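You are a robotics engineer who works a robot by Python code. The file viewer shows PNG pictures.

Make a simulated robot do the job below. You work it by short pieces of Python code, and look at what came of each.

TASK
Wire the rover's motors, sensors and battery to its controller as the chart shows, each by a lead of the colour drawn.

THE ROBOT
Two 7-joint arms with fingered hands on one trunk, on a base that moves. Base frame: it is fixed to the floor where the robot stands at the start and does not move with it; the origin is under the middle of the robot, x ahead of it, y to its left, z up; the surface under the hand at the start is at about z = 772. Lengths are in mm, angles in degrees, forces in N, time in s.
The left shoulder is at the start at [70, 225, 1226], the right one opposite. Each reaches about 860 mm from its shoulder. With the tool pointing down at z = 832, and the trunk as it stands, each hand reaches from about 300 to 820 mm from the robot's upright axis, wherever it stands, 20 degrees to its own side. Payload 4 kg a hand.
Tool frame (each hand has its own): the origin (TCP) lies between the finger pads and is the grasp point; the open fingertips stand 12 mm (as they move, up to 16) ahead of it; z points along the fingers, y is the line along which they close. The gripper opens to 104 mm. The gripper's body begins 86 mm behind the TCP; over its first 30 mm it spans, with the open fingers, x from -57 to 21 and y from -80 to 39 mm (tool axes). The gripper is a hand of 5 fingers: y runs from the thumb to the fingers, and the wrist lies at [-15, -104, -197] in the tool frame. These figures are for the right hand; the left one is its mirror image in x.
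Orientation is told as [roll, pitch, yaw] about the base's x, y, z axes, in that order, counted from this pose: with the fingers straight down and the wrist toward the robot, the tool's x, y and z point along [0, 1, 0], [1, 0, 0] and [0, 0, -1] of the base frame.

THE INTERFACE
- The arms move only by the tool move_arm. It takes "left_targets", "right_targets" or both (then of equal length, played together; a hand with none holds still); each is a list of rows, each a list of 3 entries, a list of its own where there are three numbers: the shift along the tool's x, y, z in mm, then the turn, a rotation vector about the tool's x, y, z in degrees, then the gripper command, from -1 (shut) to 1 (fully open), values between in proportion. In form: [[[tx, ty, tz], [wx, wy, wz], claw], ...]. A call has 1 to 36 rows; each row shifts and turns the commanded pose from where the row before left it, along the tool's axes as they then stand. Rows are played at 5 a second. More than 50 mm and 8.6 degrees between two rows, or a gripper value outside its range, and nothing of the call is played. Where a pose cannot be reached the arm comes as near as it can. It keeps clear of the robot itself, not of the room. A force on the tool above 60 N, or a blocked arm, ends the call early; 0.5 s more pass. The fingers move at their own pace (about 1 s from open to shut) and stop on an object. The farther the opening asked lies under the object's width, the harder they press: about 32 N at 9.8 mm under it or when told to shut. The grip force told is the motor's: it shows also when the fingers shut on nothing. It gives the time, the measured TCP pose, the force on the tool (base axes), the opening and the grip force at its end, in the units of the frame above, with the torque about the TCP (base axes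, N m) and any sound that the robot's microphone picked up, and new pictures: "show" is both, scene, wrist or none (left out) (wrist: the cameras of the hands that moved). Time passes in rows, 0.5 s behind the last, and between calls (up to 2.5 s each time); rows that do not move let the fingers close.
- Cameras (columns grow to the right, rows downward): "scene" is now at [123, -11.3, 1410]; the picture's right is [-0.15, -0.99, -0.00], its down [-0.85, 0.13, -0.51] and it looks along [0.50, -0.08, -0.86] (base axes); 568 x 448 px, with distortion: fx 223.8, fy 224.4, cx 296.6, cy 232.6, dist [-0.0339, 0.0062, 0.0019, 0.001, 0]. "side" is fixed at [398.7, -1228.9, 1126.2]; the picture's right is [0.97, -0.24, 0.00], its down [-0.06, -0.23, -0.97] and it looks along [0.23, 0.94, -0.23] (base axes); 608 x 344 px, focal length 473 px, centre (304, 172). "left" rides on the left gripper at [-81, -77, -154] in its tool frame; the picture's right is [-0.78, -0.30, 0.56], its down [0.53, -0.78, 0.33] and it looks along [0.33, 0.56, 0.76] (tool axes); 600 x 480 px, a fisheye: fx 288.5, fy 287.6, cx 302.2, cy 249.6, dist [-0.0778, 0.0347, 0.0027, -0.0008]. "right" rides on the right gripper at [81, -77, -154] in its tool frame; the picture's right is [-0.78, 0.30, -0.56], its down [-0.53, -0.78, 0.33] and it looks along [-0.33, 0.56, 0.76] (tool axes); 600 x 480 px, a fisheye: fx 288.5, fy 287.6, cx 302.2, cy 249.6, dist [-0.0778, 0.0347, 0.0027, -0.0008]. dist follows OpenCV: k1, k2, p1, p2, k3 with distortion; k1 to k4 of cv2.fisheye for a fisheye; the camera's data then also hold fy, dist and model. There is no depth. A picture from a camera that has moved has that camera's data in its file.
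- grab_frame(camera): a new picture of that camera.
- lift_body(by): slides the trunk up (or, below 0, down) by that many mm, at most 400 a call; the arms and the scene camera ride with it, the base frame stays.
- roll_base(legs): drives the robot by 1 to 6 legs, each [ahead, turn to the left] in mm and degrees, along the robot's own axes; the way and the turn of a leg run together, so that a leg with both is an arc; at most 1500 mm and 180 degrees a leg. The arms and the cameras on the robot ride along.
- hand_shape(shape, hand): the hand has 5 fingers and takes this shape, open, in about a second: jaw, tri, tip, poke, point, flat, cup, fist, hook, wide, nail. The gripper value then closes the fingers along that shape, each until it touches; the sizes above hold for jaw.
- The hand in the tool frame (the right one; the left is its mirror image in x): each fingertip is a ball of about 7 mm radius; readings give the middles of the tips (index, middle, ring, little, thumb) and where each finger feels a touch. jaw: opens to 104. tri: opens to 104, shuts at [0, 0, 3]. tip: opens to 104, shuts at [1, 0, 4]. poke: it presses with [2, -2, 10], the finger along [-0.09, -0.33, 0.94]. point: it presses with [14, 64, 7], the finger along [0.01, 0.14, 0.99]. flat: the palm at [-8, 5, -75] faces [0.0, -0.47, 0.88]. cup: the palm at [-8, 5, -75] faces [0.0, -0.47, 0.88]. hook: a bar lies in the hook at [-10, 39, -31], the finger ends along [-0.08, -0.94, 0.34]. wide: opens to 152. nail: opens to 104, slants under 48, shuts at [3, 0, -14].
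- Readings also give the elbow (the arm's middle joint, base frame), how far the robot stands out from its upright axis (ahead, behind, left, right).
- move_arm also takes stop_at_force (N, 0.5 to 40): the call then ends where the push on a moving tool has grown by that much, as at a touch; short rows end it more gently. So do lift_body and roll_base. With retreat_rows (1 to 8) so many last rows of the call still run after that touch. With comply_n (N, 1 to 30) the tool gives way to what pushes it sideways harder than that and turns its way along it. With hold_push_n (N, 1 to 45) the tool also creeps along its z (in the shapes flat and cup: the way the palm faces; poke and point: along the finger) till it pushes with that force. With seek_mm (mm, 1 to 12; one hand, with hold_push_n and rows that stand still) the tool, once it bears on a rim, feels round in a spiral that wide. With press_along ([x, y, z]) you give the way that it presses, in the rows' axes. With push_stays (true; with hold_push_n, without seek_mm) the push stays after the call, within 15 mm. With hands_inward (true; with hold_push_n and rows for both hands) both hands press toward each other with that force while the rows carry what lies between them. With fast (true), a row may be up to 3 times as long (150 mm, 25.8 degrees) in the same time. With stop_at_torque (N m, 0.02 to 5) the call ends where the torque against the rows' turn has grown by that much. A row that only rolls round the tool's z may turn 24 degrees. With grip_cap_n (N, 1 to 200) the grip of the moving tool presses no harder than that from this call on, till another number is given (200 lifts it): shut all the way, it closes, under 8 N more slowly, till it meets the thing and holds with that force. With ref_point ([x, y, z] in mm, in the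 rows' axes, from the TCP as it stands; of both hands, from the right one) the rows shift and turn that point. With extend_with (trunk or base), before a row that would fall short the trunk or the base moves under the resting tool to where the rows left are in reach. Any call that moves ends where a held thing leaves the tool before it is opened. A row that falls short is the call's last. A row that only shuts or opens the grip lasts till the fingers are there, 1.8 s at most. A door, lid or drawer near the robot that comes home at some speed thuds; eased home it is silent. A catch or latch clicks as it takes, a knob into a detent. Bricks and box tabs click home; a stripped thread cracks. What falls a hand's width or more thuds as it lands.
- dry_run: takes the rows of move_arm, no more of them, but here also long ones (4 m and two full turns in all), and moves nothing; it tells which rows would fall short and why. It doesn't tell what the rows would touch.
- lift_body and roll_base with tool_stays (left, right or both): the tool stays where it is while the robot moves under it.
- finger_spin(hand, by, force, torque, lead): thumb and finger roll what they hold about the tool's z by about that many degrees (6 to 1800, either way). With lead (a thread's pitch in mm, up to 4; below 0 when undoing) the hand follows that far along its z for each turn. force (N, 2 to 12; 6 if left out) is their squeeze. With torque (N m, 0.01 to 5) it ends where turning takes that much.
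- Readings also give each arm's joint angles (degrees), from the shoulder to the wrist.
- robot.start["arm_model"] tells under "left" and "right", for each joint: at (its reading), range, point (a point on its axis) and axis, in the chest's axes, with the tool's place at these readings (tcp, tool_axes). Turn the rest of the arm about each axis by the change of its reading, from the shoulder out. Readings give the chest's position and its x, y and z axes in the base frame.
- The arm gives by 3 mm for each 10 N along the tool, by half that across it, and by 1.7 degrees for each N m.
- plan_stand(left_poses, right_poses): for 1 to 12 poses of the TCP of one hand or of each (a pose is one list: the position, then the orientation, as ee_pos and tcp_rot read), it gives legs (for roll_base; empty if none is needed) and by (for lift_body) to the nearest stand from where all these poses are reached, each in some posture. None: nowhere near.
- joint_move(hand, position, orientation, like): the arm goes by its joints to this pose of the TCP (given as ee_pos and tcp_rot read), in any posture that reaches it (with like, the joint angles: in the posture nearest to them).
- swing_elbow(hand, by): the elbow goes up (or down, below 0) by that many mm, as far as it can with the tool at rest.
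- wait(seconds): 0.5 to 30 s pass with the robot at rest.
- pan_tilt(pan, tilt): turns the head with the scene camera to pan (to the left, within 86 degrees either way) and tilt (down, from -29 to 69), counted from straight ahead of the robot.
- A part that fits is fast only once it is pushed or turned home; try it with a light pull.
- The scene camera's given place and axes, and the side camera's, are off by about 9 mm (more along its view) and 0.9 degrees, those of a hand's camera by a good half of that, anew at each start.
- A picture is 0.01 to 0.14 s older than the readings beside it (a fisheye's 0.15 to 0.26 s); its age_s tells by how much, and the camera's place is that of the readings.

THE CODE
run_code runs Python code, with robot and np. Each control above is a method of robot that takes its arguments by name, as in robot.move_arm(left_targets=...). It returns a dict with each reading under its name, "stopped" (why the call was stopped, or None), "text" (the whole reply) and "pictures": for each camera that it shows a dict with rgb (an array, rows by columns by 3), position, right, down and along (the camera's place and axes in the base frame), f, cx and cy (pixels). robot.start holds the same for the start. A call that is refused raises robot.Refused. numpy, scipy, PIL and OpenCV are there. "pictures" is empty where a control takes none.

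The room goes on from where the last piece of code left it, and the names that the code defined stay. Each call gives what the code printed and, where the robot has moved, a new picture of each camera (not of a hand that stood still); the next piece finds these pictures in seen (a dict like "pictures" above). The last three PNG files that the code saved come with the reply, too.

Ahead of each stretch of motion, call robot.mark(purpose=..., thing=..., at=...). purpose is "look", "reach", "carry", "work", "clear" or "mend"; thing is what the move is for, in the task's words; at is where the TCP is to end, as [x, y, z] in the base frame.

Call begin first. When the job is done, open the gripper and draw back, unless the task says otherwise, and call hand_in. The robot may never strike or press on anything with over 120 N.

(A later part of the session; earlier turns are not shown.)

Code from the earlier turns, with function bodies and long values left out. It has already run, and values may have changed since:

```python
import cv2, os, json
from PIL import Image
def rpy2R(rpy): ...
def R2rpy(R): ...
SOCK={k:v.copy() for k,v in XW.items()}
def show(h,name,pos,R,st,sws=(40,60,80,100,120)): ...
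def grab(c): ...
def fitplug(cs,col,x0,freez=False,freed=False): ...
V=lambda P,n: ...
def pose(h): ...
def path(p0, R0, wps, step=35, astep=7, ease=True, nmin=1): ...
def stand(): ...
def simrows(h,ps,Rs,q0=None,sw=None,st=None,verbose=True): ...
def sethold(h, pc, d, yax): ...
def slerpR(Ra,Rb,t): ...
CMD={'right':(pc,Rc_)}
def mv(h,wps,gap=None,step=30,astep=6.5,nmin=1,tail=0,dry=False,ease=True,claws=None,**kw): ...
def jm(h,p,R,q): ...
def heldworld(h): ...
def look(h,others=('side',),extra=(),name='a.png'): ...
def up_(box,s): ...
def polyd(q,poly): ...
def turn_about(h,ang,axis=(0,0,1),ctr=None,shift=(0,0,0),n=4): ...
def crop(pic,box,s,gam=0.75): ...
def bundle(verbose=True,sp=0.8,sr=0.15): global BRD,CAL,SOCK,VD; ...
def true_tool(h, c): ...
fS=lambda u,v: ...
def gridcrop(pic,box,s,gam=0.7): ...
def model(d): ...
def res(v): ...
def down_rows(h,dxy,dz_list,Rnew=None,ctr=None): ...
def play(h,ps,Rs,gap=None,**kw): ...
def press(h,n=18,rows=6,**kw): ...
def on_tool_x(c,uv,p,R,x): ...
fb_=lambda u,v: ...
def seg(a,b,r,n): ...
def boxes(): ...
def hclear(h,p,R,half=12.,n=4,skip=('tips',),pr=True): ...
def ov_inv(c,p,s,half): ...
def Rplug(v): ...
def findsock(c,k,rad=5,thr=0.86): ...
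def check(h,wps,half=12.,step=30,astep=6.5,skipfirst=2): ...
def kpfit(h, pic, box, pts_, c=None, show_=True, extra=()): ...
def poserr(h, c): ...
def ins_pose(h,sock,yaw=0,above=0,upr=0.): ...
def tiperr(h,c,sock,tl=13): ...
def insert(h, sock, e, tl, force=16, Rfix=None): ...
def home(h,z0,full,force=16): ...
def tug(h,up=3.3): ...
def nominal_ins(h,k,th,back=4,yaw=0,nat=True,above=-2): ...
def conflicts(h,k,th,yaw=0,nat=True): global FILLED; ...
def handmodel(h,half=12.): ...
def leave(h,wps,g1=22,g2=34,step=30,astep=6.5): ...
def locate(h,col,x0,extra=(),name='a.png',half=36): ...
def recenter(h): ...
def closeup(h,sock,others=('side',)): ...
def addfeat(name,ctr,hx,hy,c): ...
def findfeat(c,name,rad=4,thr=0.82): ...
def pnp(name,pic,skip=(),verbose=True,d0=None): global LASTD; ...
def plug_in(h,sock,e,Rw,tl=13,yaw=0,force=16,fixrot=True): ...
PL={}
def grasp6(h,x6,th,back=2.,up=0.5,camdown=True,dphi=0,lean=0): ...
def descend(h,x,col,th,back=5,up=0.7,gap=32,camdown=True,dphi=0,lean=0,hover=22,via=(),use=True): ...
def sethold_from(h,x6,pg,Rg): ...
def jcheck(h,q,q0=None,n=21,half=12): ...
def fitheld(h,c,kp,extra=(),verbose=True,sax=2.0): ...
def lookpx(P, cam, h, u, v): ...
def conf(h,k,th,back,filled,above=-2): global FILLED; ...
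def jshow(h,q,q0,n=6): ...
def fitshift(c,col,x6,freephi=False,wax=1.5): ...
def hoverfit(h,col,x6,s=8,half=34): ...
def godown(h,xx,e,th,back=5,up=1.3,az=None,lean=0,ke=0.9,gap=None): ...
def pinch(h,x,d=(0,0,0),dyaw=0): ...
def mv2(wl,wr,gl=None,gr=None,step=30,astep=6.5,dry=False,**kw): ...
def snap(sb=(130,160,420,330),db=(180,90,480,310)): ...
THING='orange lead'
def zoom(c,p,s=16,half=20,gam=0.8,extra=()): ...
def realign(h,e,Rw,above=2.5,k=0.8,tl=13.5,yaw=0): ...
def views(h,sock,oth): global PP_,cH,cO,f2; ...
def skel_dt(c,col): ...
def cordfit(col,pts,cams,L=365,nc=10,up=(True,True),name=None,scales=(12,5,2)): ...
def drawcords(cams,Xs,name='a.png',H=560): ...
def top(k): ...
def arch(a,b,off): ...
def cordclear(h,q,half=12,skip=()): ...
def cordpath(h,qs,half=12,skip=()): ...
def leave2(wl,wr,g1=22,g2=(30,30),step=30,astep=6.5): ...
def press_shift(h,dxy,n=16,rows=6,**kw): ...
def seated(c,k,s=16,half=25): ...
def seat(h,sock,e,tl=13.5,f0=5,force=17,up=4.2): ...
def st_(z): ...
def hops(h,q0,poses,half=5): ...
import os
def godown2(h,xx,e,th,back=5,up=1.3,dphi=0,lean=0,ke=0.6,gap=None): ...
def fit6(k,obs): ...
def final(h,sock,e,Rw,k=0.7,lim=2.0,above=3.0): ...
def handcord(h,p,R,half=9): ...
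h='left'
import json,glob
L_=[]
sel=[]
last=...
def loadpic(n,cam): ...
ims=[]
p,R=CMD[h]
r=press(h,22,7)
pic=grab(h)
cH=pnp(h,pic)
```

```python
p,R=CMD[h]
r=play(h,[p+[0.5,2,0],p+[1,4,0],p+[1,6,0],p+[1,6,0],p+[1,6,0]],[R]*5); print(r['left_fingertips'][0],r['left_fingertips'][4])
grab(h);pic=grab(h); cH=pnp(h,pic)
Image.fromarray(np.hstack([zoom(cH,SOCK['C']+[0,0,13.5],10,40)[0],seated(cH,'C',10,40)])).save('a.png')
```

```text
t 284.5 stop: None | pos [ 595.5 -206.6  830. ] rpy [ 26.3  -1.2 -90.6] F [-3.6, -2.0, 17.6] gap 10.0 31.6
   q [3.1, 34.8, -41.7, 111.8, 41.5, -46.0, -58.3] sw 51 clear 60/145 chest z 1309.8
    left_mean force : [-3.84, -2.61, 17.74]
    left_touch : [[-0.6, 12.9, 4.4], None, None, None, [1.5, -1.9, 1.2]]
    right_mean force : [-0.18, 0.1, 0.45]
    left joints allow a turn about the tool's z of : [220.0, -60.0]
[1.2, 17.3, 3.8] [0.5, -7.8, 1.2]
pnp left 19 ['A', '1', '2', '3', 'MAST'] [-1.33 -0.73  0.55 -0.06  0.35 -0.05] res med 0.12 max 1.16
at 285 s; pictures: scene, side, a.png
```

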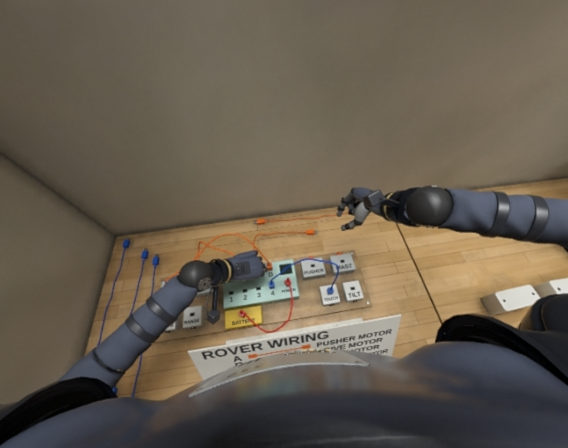

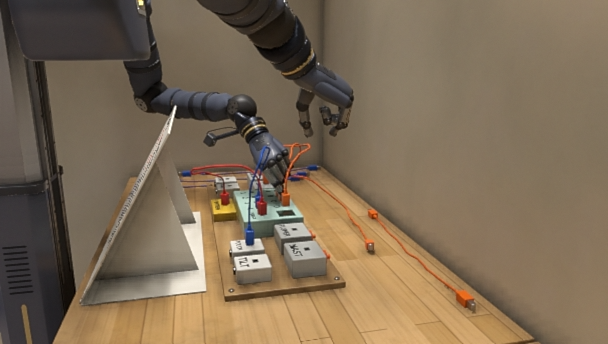

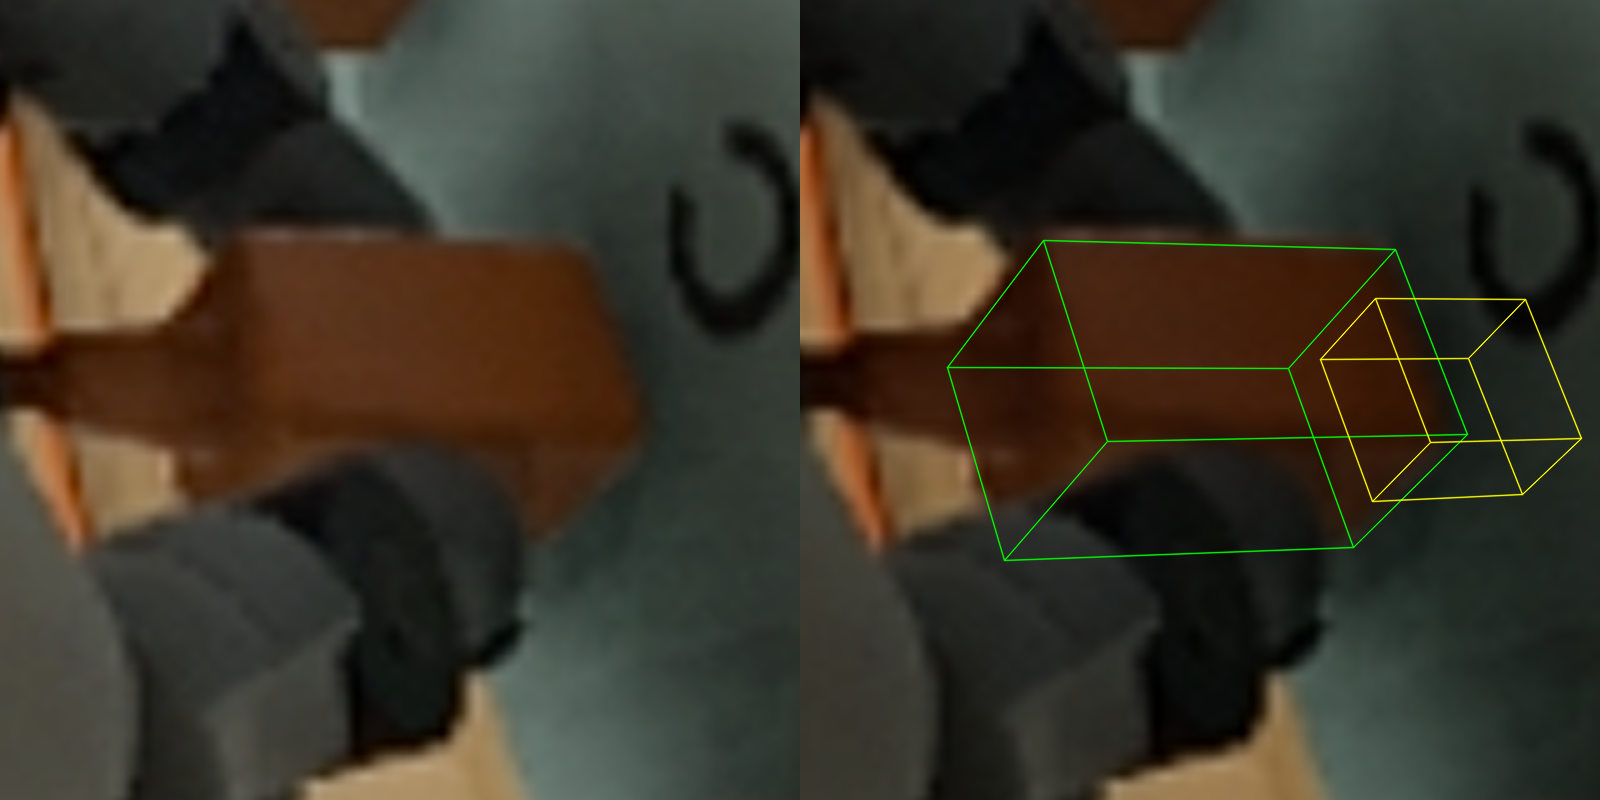

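```python
p,R=CMD[h]; pa=pose(h)[0]; tgt=np.array([596.2,-205.5,pa[2]+6.0])
r=play(h,[p+(tgt-p)*.5,tgt,tgt,tgt],[R]*4); print(r['left_fingertips'][0],r['left_fingertips'][4])
grab(h);pic=grab(h); cH=pnp(h,pic)
Image.fromarray(np.hstack([seated(cH,'B',10,40),seated(cH,'C',10,40)])).save('a.png')
```

```text
t 285.4 stop: None | pos [ 597.1 -205.8  832.3] rpy [ 25.3  -0.2 -90.5] F [0.7, -2.3, -8.5] gap 10.1 32.5
   q [3.7, 34.6, -41.7, 112.8, 40.6, -48.4, -56.8] sw 51 clear 59/146 chest z 1308.9
    left_mean force : [-0.29, -3.38, -8.0]
    left_touch : [[-1.2, 13.7, 4.1], None, None, None, [-0.8, -1.7, 2.5]]
    right_mean force : [0.3, 0.18, -0.11]
    left joints allow a turn about the tool's z of : [220.0, -60.0]
[-0.4, 15.9, 5.2] [-1.4, -6.6, 1.0]
pnp left 21 ['A', '1', '2', '3', 'PUSH', 'MAST'] [-0.77 -1.24  0.01  0.08  0.15 -0.04] res med 0.12 max 1.23
at 285 s; pictures: scene, side, a.png
```

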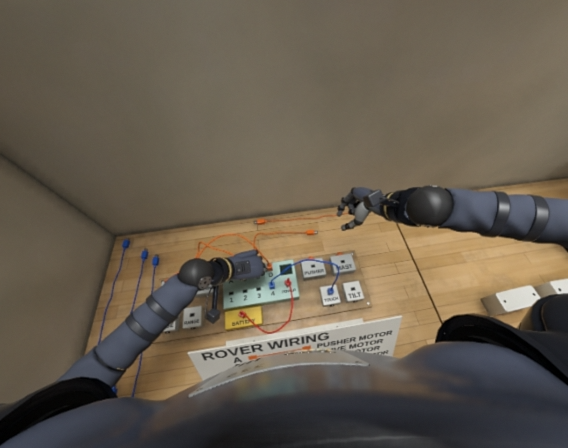

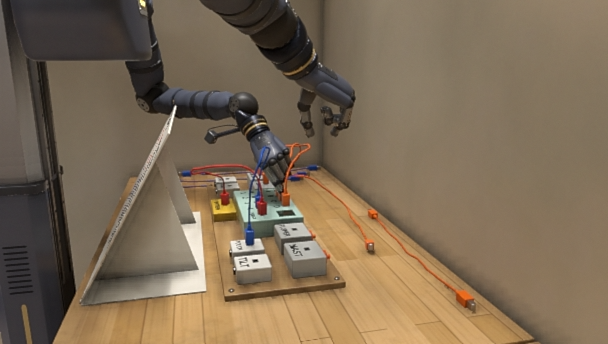

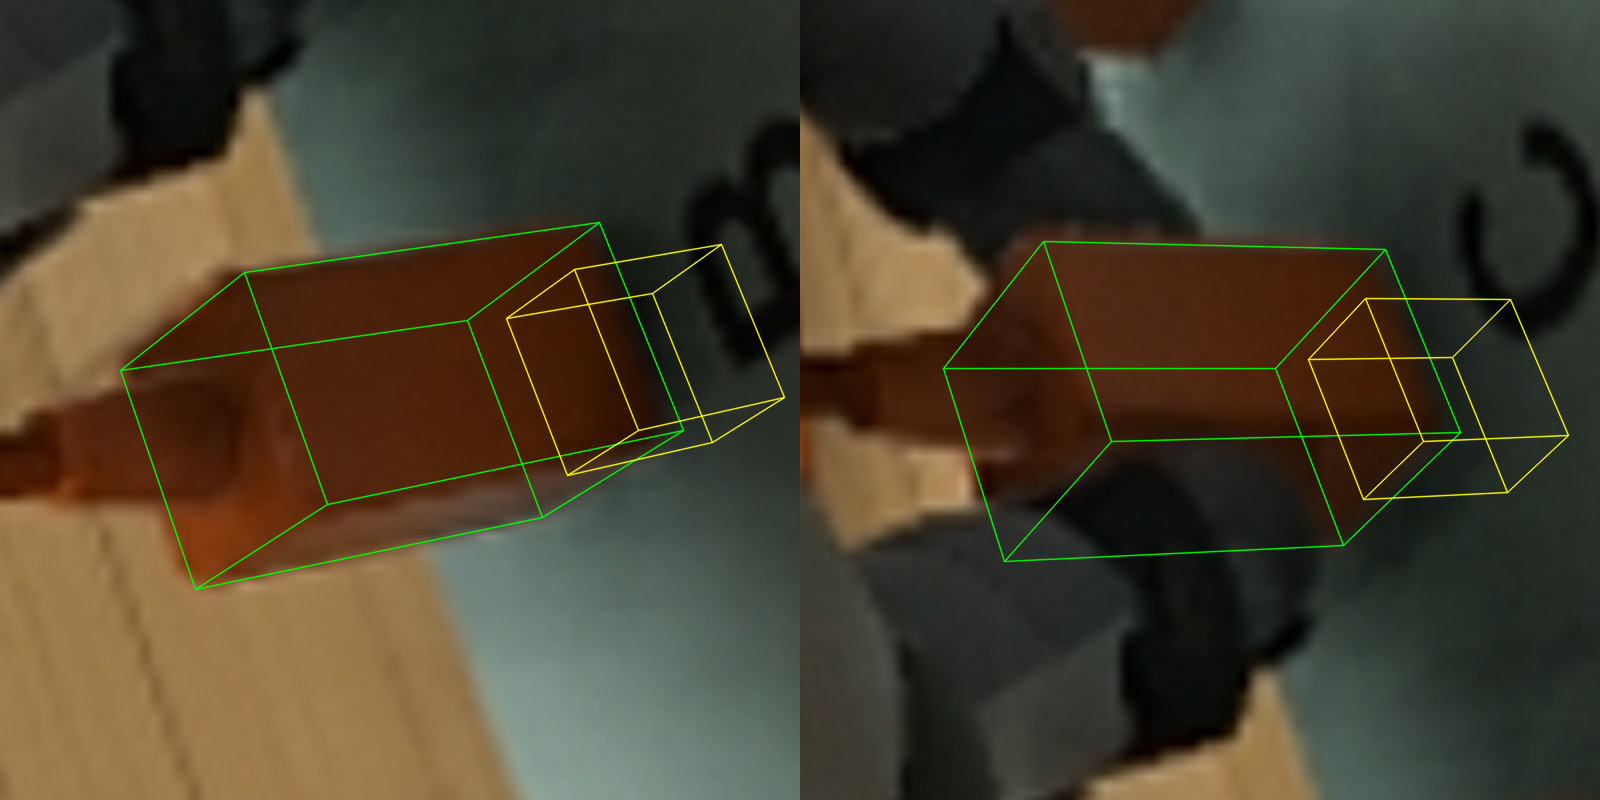

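```python
PR_=grab('right'); PS_=grab('scene'); cR=pnp('right',PR_); cS=pnp('scene',PS_); cD=V({'side':grab('side')},'side')
xl,_,e1=fitplug([cR,cD],'orange',PL['O3l']); xr,_,e2=fitplug([cD],'orange',PL['O3r']); xm,_,e3=fitplug([cR,cS,cD],'orange',PL['Cm']); print(xl,e1,xr,e2,xm,e3)
x6l=np.r_[PL['O3l'][:3],0,0,PL['O3l'][3]]; x6r=np.r_[PL['O3r'][:3],0,0,PL['O3r'][3]]
for th in(46,50):
  for dphi in(0,-6,-12):
    for lean in(0,4,8):
        p,R=grasp6('left',x6l,th,5,1.5+lean*.2,True,dphi,lean); print(th,dphi,lean,end=' '); hclear('left',p,R,11,n=3)
    for z in(1309,1265): show('left','   %d'%z,p,R,st_(z),(40,60,80,100,120))
for dphi in(0,-6):
    p,R=grasp6('right',x6r,44,3.5,1.2,True,dphi,0); hclear('right',p,R,13)
    for z in(1309,1265): show('right','   %d'%z,p,R,st_(z),(40,60,80,100,120))
```

```text
pnp right 24 ['2', '3', 'PUSH', 'MAST', 'RANGE', 'TILT'] [-0.8   0.86  2.01  0.02 -0.03  0.09] res med 0.06 max 0.37
pnp scene 7 ['1', '2', '3', 'PUSH', 'MAST', 'RANGE', 'TILT'] [ 0.13 -0.06 -0.28 -0.02 -0.01 -0.01] res med 0.02 max 0.06
[ 811.59 -233.4   768.6    83.2 ] 0.13613643 [ 796.52 -647.65  768.6   -91.55] 0.12688775 [ 732.94 -412.62  768.6  -108.16] 0.19203237
46 0 0 middle/wallB -4, palm/wallB -2, index/wallB 0
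46 0 4 middle/wallB -2, index/wallB 2, ring/wallB 4
46 0 8 middle/wallB 0, index/wallB 5, thumb/table 7
l    1309  
l    1265 40:5/1 60:22/1 80:41/1 100:61/1 120:79/1 [ 45. -12. -79.  35. -17. -79.  57.]
46 -6 0 middle/wallB -2, palm/wallB 2, ring/wallB 2
46 -6 4 middle/wallB -0, ring/wallB 6, index/wallB 6
46 -6 8 middle/wallB 2, thumb/table 7, index/wallB 8
l    1309 40:34/7 60:47/7 80:60/7 100:75/7 120:88/7 [ 42. -15. -81.  25. -22. -67.  61.]
l    1265 40:-12/7 60:9/7 80:35/8 100:60/7 120:83/7 [ 44.  -7. -80.  45. -19. -78.  54.]
46 -12 0 middle/wallB -0, ring/wallB 4, palm/wallB 6
46 -12 4 middle/wallB 2, thumb/table 7, ring/wallB 7
46 -12 8 middle/wallB 4, thumb/table 7, ring/wallB 10
l    1309 40:9/13 60:29/13 80:52/13 100:76/13 120:97/13 [ 41.  -8. -81.  37. -24. -67.  58.]
l    1265 40:-26/13 60:0/13 80:31/13 100:61/13 120:87/13 [ 42.  -3. -80.  52. -21. -75.  51.]
50 0 0 middle/wallB -4, palm/wallB -1, index/wallB 1
50 0 4 middle/wallB -2, index/wallB 2, ring/wallB 5
50 0 8 middle/wallB 0, index/wallB 4, thumb/table 6
l    1309  
l    1265 40:18/0 60:29/0 80:42/0 100:56/0 120:68/0 [ 45. -17. -80.  26. -20. -77.  58.]
50 -6 0 middle/wallB -2, ring/wallB 3, palm/wallB 3
50 -6 4 middle/wallB 0, ring/wallB 6, index/wallB 6
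50 -6 8 middle/wallB 2, thumb/table 6, index/wallB 8
l    1309  
l    1265 40:-5/7 60:12/7 80:34/7 100:56/8 120:76/8 [ 43. -10. -80.  39. -22. -78.  54.]
50 -12 0 middle/wallB 1, ring/wallB 5, thumb/table 6
50 -12 4 middle/wallB 2, thumb/table 6, ring/wallB 8
50 -12 8 middle/wallB 4, thumb/table 6, ring/wallB 11
l    1309 40:19/14 60:35/14 80:52/14 100:70/14 120:86/14 [ 41. -13. -82.  29. -27. -67.  58.]
l    1265 40:-22/14 60:1/14 80:28/14 100:55/14 120:80/14 [ 42.  -5. -81.  47. -24. -76.  51.]
thumb/table 7, index/table 9, middle/wallB 11, palm/wallB 13
r    1309 40:29/7 60:70/7 80:105/7 100:133/7 120:154/7 [ 42.  31. -78.  62.  -6. -62.  52.]
r    1265 40:24/7 60:61/7 80:92/7 100:117/7 120:136/7 [ 44.  36. -78.  73.  -2. -68.  48.]
thumb/table 7, palm/wallB 7, middle/wallB 8, index/wallB 8
r    1309 40:25/1 60:65/0 80:100/0 100:128/0 120:149/0 [ 43.  28. -79.  58.  -3. -66.  54.]
r    1265 40:17/0 60:54/0 80:87/0 100:113/0 120:133/0 [ 45.  33. -78.  69.  -0. -72.  50.]
at 285 s; pictures: none, as the robot has not moved
```

```python
x6r=np.array([796.3,-648.3,768.6,0,0,-89.]); pg,Rg=grasp6('right',x6r,44,3.5,1.2,True,3,0); ph=pg+[0,0,23]; R0=CMD['right'][1]; print(CMD['right'][0],ph)
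wr=[(np.array([720,-570,930.]),slerpR(R0,Rg,.55)),(np.array([785,-636,830.]),slerpR(R0,Rg,.97)),(ph,Rg)]
o=check('right',wr,14); cordpath('right',[a[0] for a in o],14)
for a in o[::3]: print(a[0].round(),round(a[2]),np.round(a[3]))
```

```text
[ 620. -460. 1010.] [ 795.59 -642.69  795.45]
n 13 ok True end [  57.   34. -104.   69.    7.  -64.   63.] sw 101 clear min [149.   9.] end [149.   9.] maxstep 8.0 min|j6| 47.0
every row is in reach
hand min (('middle', 'wallB'), np.float64(11.28675864755644)) row 12 of 13
other arm 206
  cords: C 106(cam@12), 4 106(tips@0), POW 207(tips@0), D 221(cam@10)
[ 62.  73. -87. 133.  34. -47.  85.] 86 [176. 170.]
[ 65.  66. -90. 122.  33. -57.  73.] 87 [197. 119.]
[ 65.  57. -95. 109.  24. -65.  65.] 91 [199.  74.]
[  62.   45. -101.   90.   13.  -67.   62.] 97 [182.  32.]
[  57.   34. -104.   69.    7.  -64.   63.] 101 [149.   9.]
at 285 s; pictures: scene, side
```

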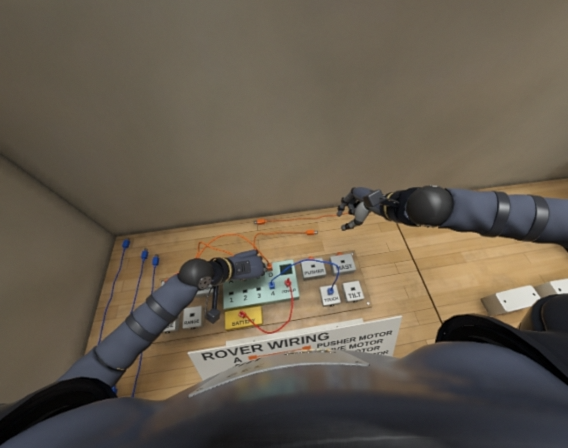

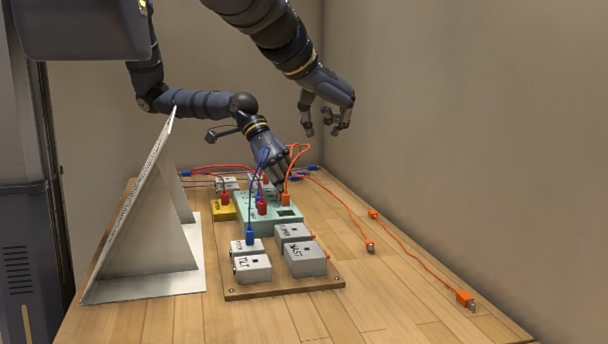

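```python
h='left'; p,R=CMD[h]; p1=np.array([596.,-209.5,834.]); p2=p1-R[:,2]*32; p3=p2+[-22,0,12]
robot.mark(purpose='clear',thing='orange lead in socket C',at=p3.tolist())
ps=[p1,p1]+path(p1,R,[(p2,R),(p3,R)],step=12)[0]
r=play(h,ps,[R]*len(ps),gap=22,grip_cap_n=12)
grab(h);pic=grab(h); cH=pnp(h,pic)
Image.fromarray(np.hstack([seated(cH,k,10,28) for k in('B','C','D')])).save('a.png')
```

```text
t 288.1 stop: None | pos [ 561.4 -210.3  873.8] rpy [ 25.6  -0.2 -90.6] F [-0.5, 0.6, 0.3] gap 23.2 0.1
   q [-0.1, 36.8, -40.6, 124.3, 35.1, -54.0, -49.9] sw 52 clear 27/135 chest z 1310.4
    left joints allow a turn about the tool's z of : [230.0, -70.0]
pnp left 20 ['A', '1', '2', '3', 'MAST', 'TILT'] [-2.17 -1.92 -0.45 -0.1   0.24  0.02] res med 0.10 max 0.73
at 288 s; pictures: scene, left, side, a.png
```

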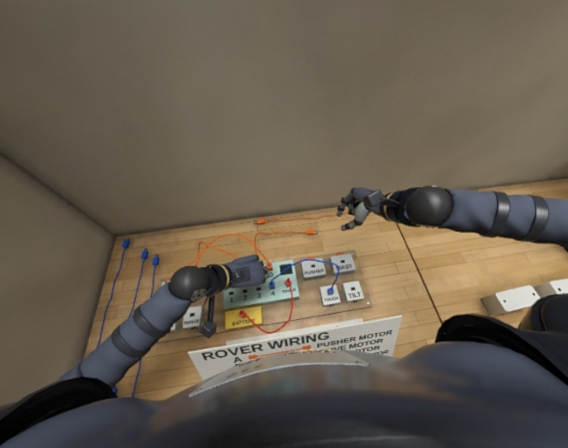

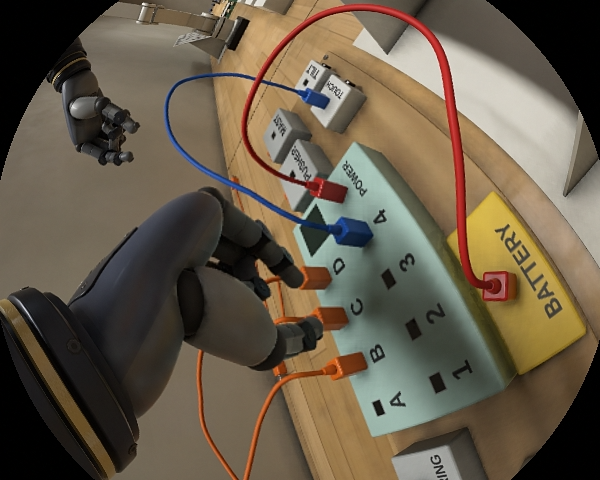

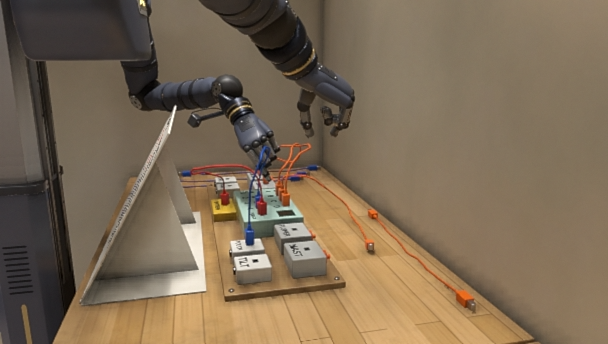

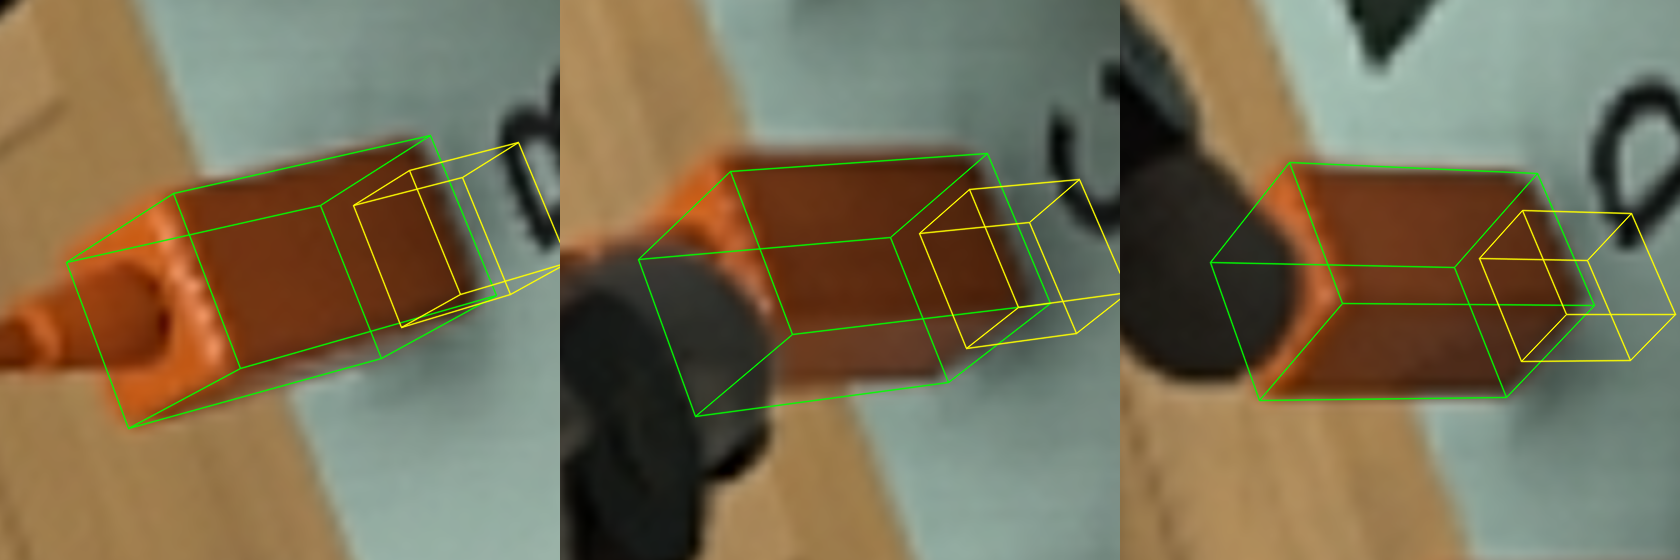

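```python
robot.mark(purpose='reach',thing=THING,at=ph.tolist())
r=mv('right',wr,gap=27,grip_cap_n=12); grab('right')
xx,e,c=hoverfit('right','orange',x6r); print(xx)
```

```text
t 291.2 stop: None | pos [ 794.1 -643.3  794.8] rpy [-43.8   0.2   4.1] F [-0.9, 0.4, -0.1] gap 27.7 0.0
   q [55.6, 34.2, -102.6, 68.7, 6.0, -63.5, 62.3] sw 100 clear 148/10 chest z 1310.8
    right joints allow a turn about the tool's z of : [70.0, -100.0]
seen shift [ 0.39 -0.47  0.89 -1.04] fit 0.06 servo err [-1.51 -0.63 -0.65]
[ 796.69 -648.77  769.49    0.      0.    -90.04]
at 291 s; pictures: scene, right, side, a.png
```

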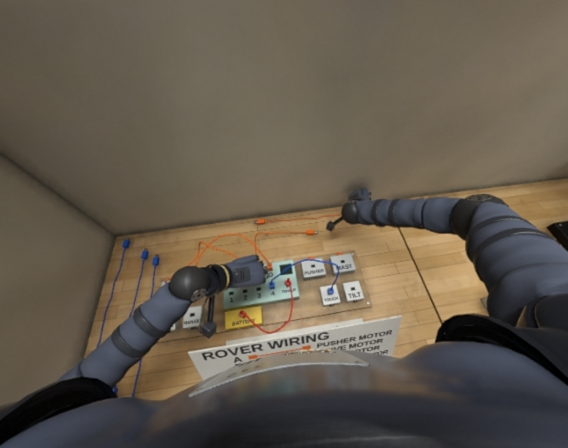

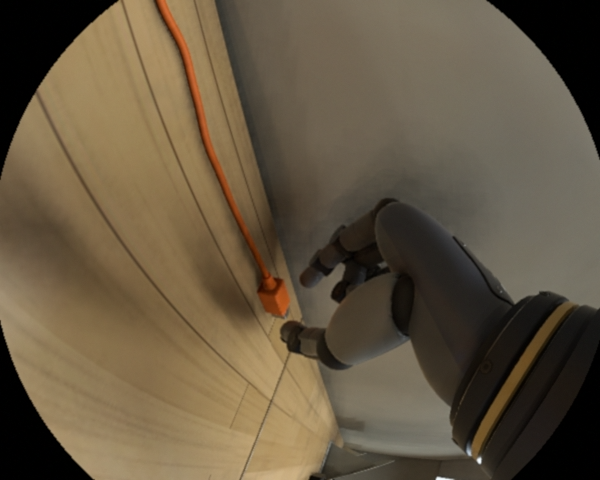

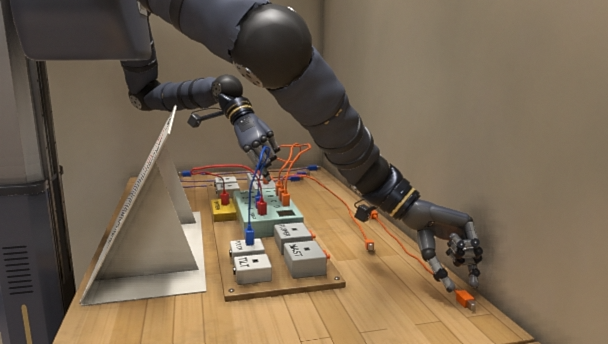

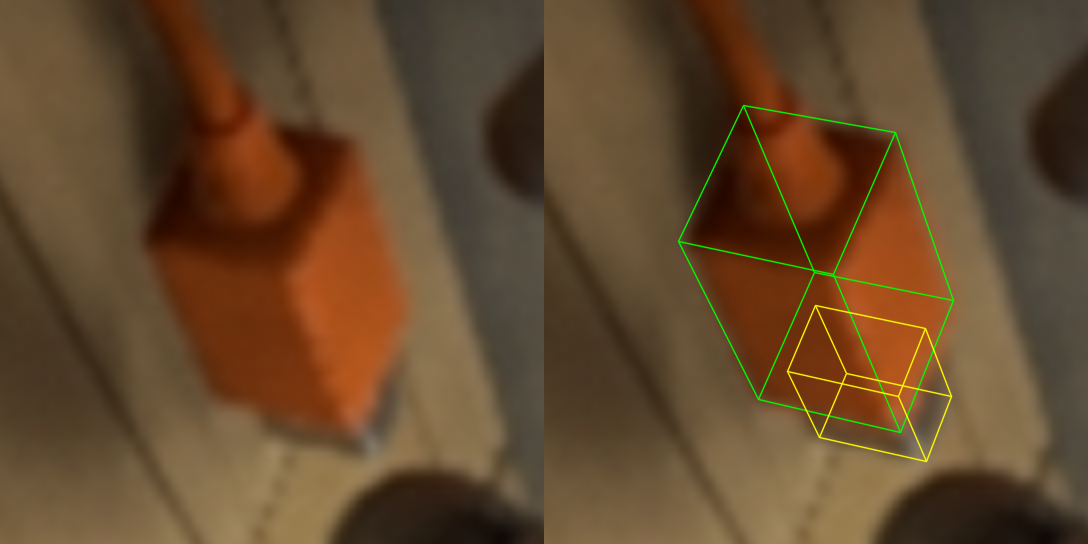

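```python
x,d,r=godown2('right',xx,e,44,3.5,1.2,dphi=3,ke=0.5)
```

```text
t 292.9 stop: None | pos [ 796.4 -643.9  772.3] rpy [-43.6   0.1   3.3] F [0.0, -1.0, -0.1] gap 27.7 0.1
   q [54.1, 31.1, -103.7, 62.5, 6.0, -61.1, 64.5] sw 102 clear 138/8 chest z 1310.7
    right joints allow a turn about the tool's z of : [50.0, -90.0]
now: shift [ 1.07  0.9  -1.01] fit 0.09 still to go [0.79 1.64 0.03]
at 293 s; pictures: scene, right, side, a.png
```

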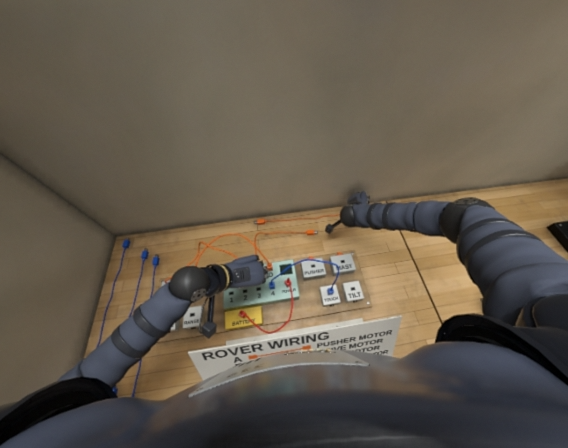

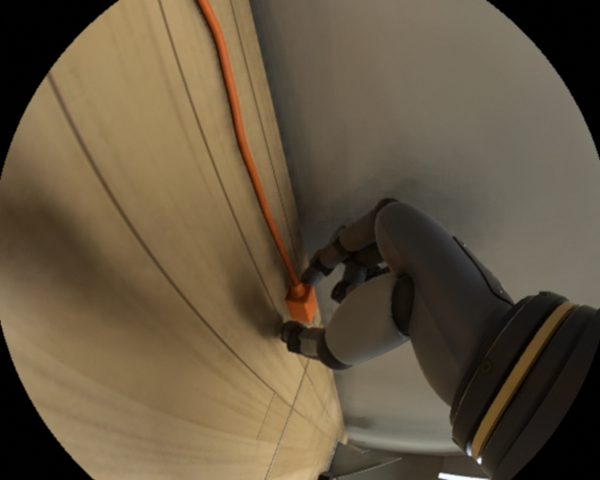

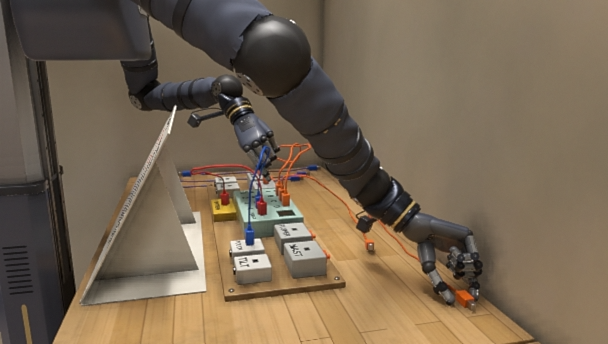

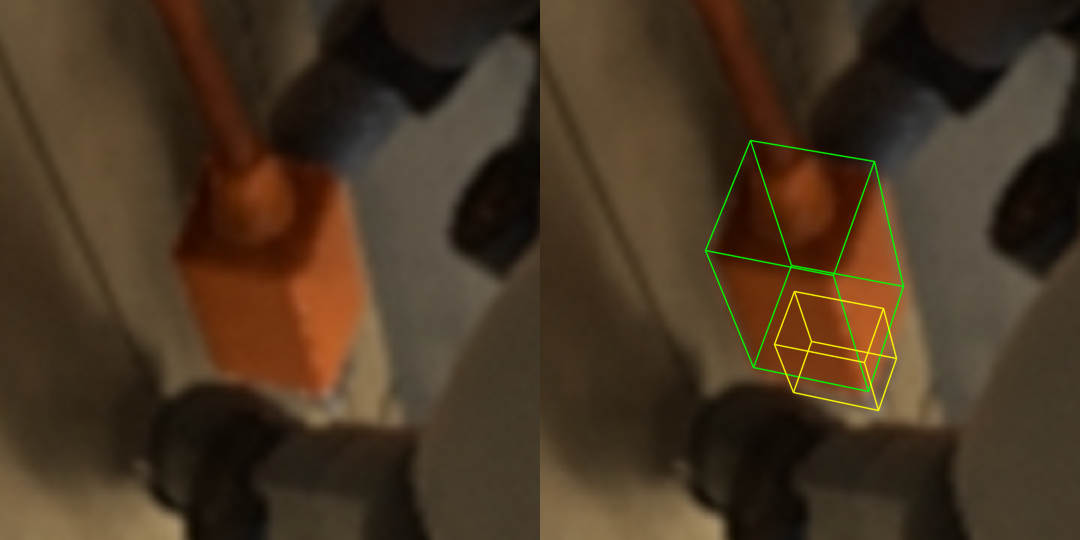

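```python
r=pinch('right',x,(0.4,1.0,0))
p0,R0=CMD['right']; pi_,Ri=ins_pose('right','PUSH',0,22); print(pi_,R2rpy(Ri)); show('right','PUSH',pi_,Ri,stand(),(30,40,50,60,80,100))
Rm=rpy2R([10,0,-20])
wr=[(p0+[-8,0,25],R0),(np.array([715,-655,820.]),slerpR(R0,Rm,.45)),(np.array([630,-625,850.]),Rm)]
o=check('right',wr,8); cordpath('right',[a[0] for a in o],8)
for a in o[::2]: print(a[0].round(),round(a[2]),np.round(a[3]))
hops('right',o[-1][0],[(np.array([600,-490,880.]),slerpR(Rm,Ri,.8),55),(pi_,Ri,50)],8)
```

```text
t 294.6 stop: None | pos [ 796.1 -642.6  773.8] rpy [-43.8   0.    3.2] F [-0.3, -0.9, 1.0] gap 13.3 11.9
   q [54.2, 31.0, -103.6, 62.6, 6.0, -61.3, 64.4] sw 102 clear 138/7 chest z 1310.7
    right_touch : [[2.1, 6.2, 2.7], None, None, None, [0.4, -9.8, 2.5]]
    right joints allow a turn about the tool's z of : [50.0, -90.0]
   tips [1.8, 10.1, 4.3] [0.3, -15.2, 2.2]
[-0.18 -2.55  7.61] [-0.72 -0.03  0.69]
[ 587.26 -396.67  849.8 ] [46.16 -1.64  0.02]
r PUSH 30:23/214 40:35/214 50:45/214 60:53/214 80:65/214 100:73/214 [ -6.  47. -40. 110.  33. -16.  57.]
n 11 ok True end [ 44.  73. -91. 113.   7. -44. 106.] sw 91 clear min [142.  10.] end [142. 175.] maxstep 8.0 min|j6| 44.0
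every row is in reach
hand min (('middle', 'wallB'), np.float64(43.6425372410215)) row 2 of 11
other arm 240
  cords: C 100(cam@0), 4 119(cam@7), POW 215(cam@2), D 224(cam@1)
[  56.   33. -103.   67.    7.  -64.   64.] 101 [145.  10.]
[  56.   43. -100.   81.    9.  -64.   69.] 97 [168.  38.]
[ 54.  53. -98.  92.  10. -60.  77.] 94 [176.  77.]
[ 51.  61. -95. 101.  11. -55.  86.] 92 [170. 112.]
[ 47.  69. -93. 108.  10. -48.  97.] 91 [157. 148.]
[ 44.  73. -91. 113.   7. -44. 106.] 91 [142. 175.]
[-17.  52. -19. 115.  49. -26.  42.] clear [ 97. 175.] tcp [[630, -625, 850], [621, -565, 843], [611, -515, 845], [604, -483, 855], [602, -473, 868], [600, -490, 880]]
hand min ('tips', 'MASTbox') 26 at 0.3 other arm 223
  cords: 4 82(cam@5), C 164(tips@6), POW 171(tips@8), D 211(tips@8)
[-12.  41. -30. 110.  47. -21.  37.] clear [ 45. 203.] tcp [[600, -490, 880], [598, -473, 872], [595, -456, 865], [593, -437, 859], [590, -417, 854], [587, -397, 850]]
hand min ('tips', 'PUSHbox') 32 at 1.0 other arm 176
  cords: 4 26(flange@10), POW 95(tips@10), D 132(tips@10), C 146(middle@10)
at 295 s; pictures: scene, right, side
```

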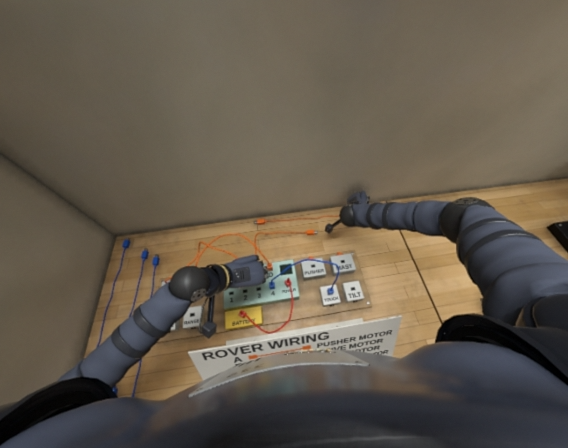

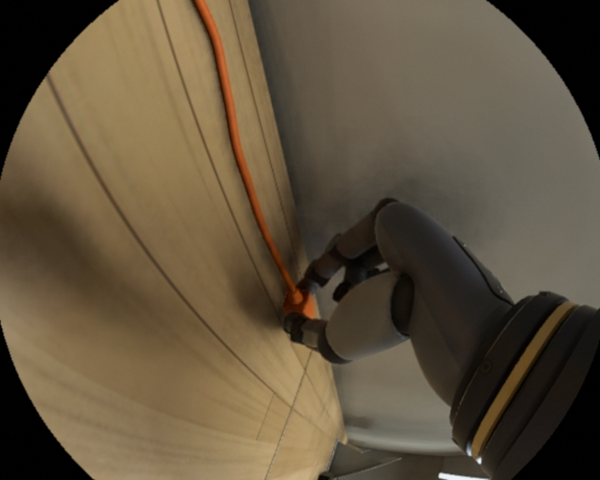

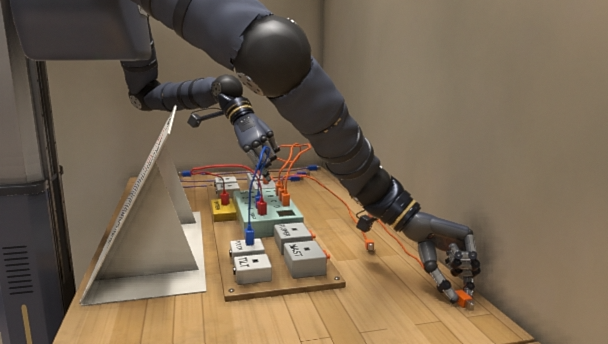

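```python
wr=[(p0+[-8,0,25],R0),(np.array([715,-650,818.]),slerpR(R0,Rm,.45)),(np.array([632,-612,845.]),Rm)]
robot.mark(purpose='carry',thing=THING,at=wr[-1][0].tolist())
r=mv('right',wr,step=25)
P=snap()
```

```text
t 297.5 stop: None | pos [ 633.  -611.8  844.7] rpy [ 10.4   0.  -19.8] F [-0.2, -0.6, -0.5] gap 12.2 12.1
   q [43.4, 70.8, -91.1, 112.3, 6.3, -45.2, 107.1] sw 91 clear 136/172 chest z 1309.1
    right_touch : [[2.4, 6.5, 4.1], None, None, None, [1.3, -9.2, 2.9]]
    right joints allow a turn about the tool's z of : [120.0, -330.0]
at 298 s; pictures: scene, right, side, a.png, b.png, c.png
```

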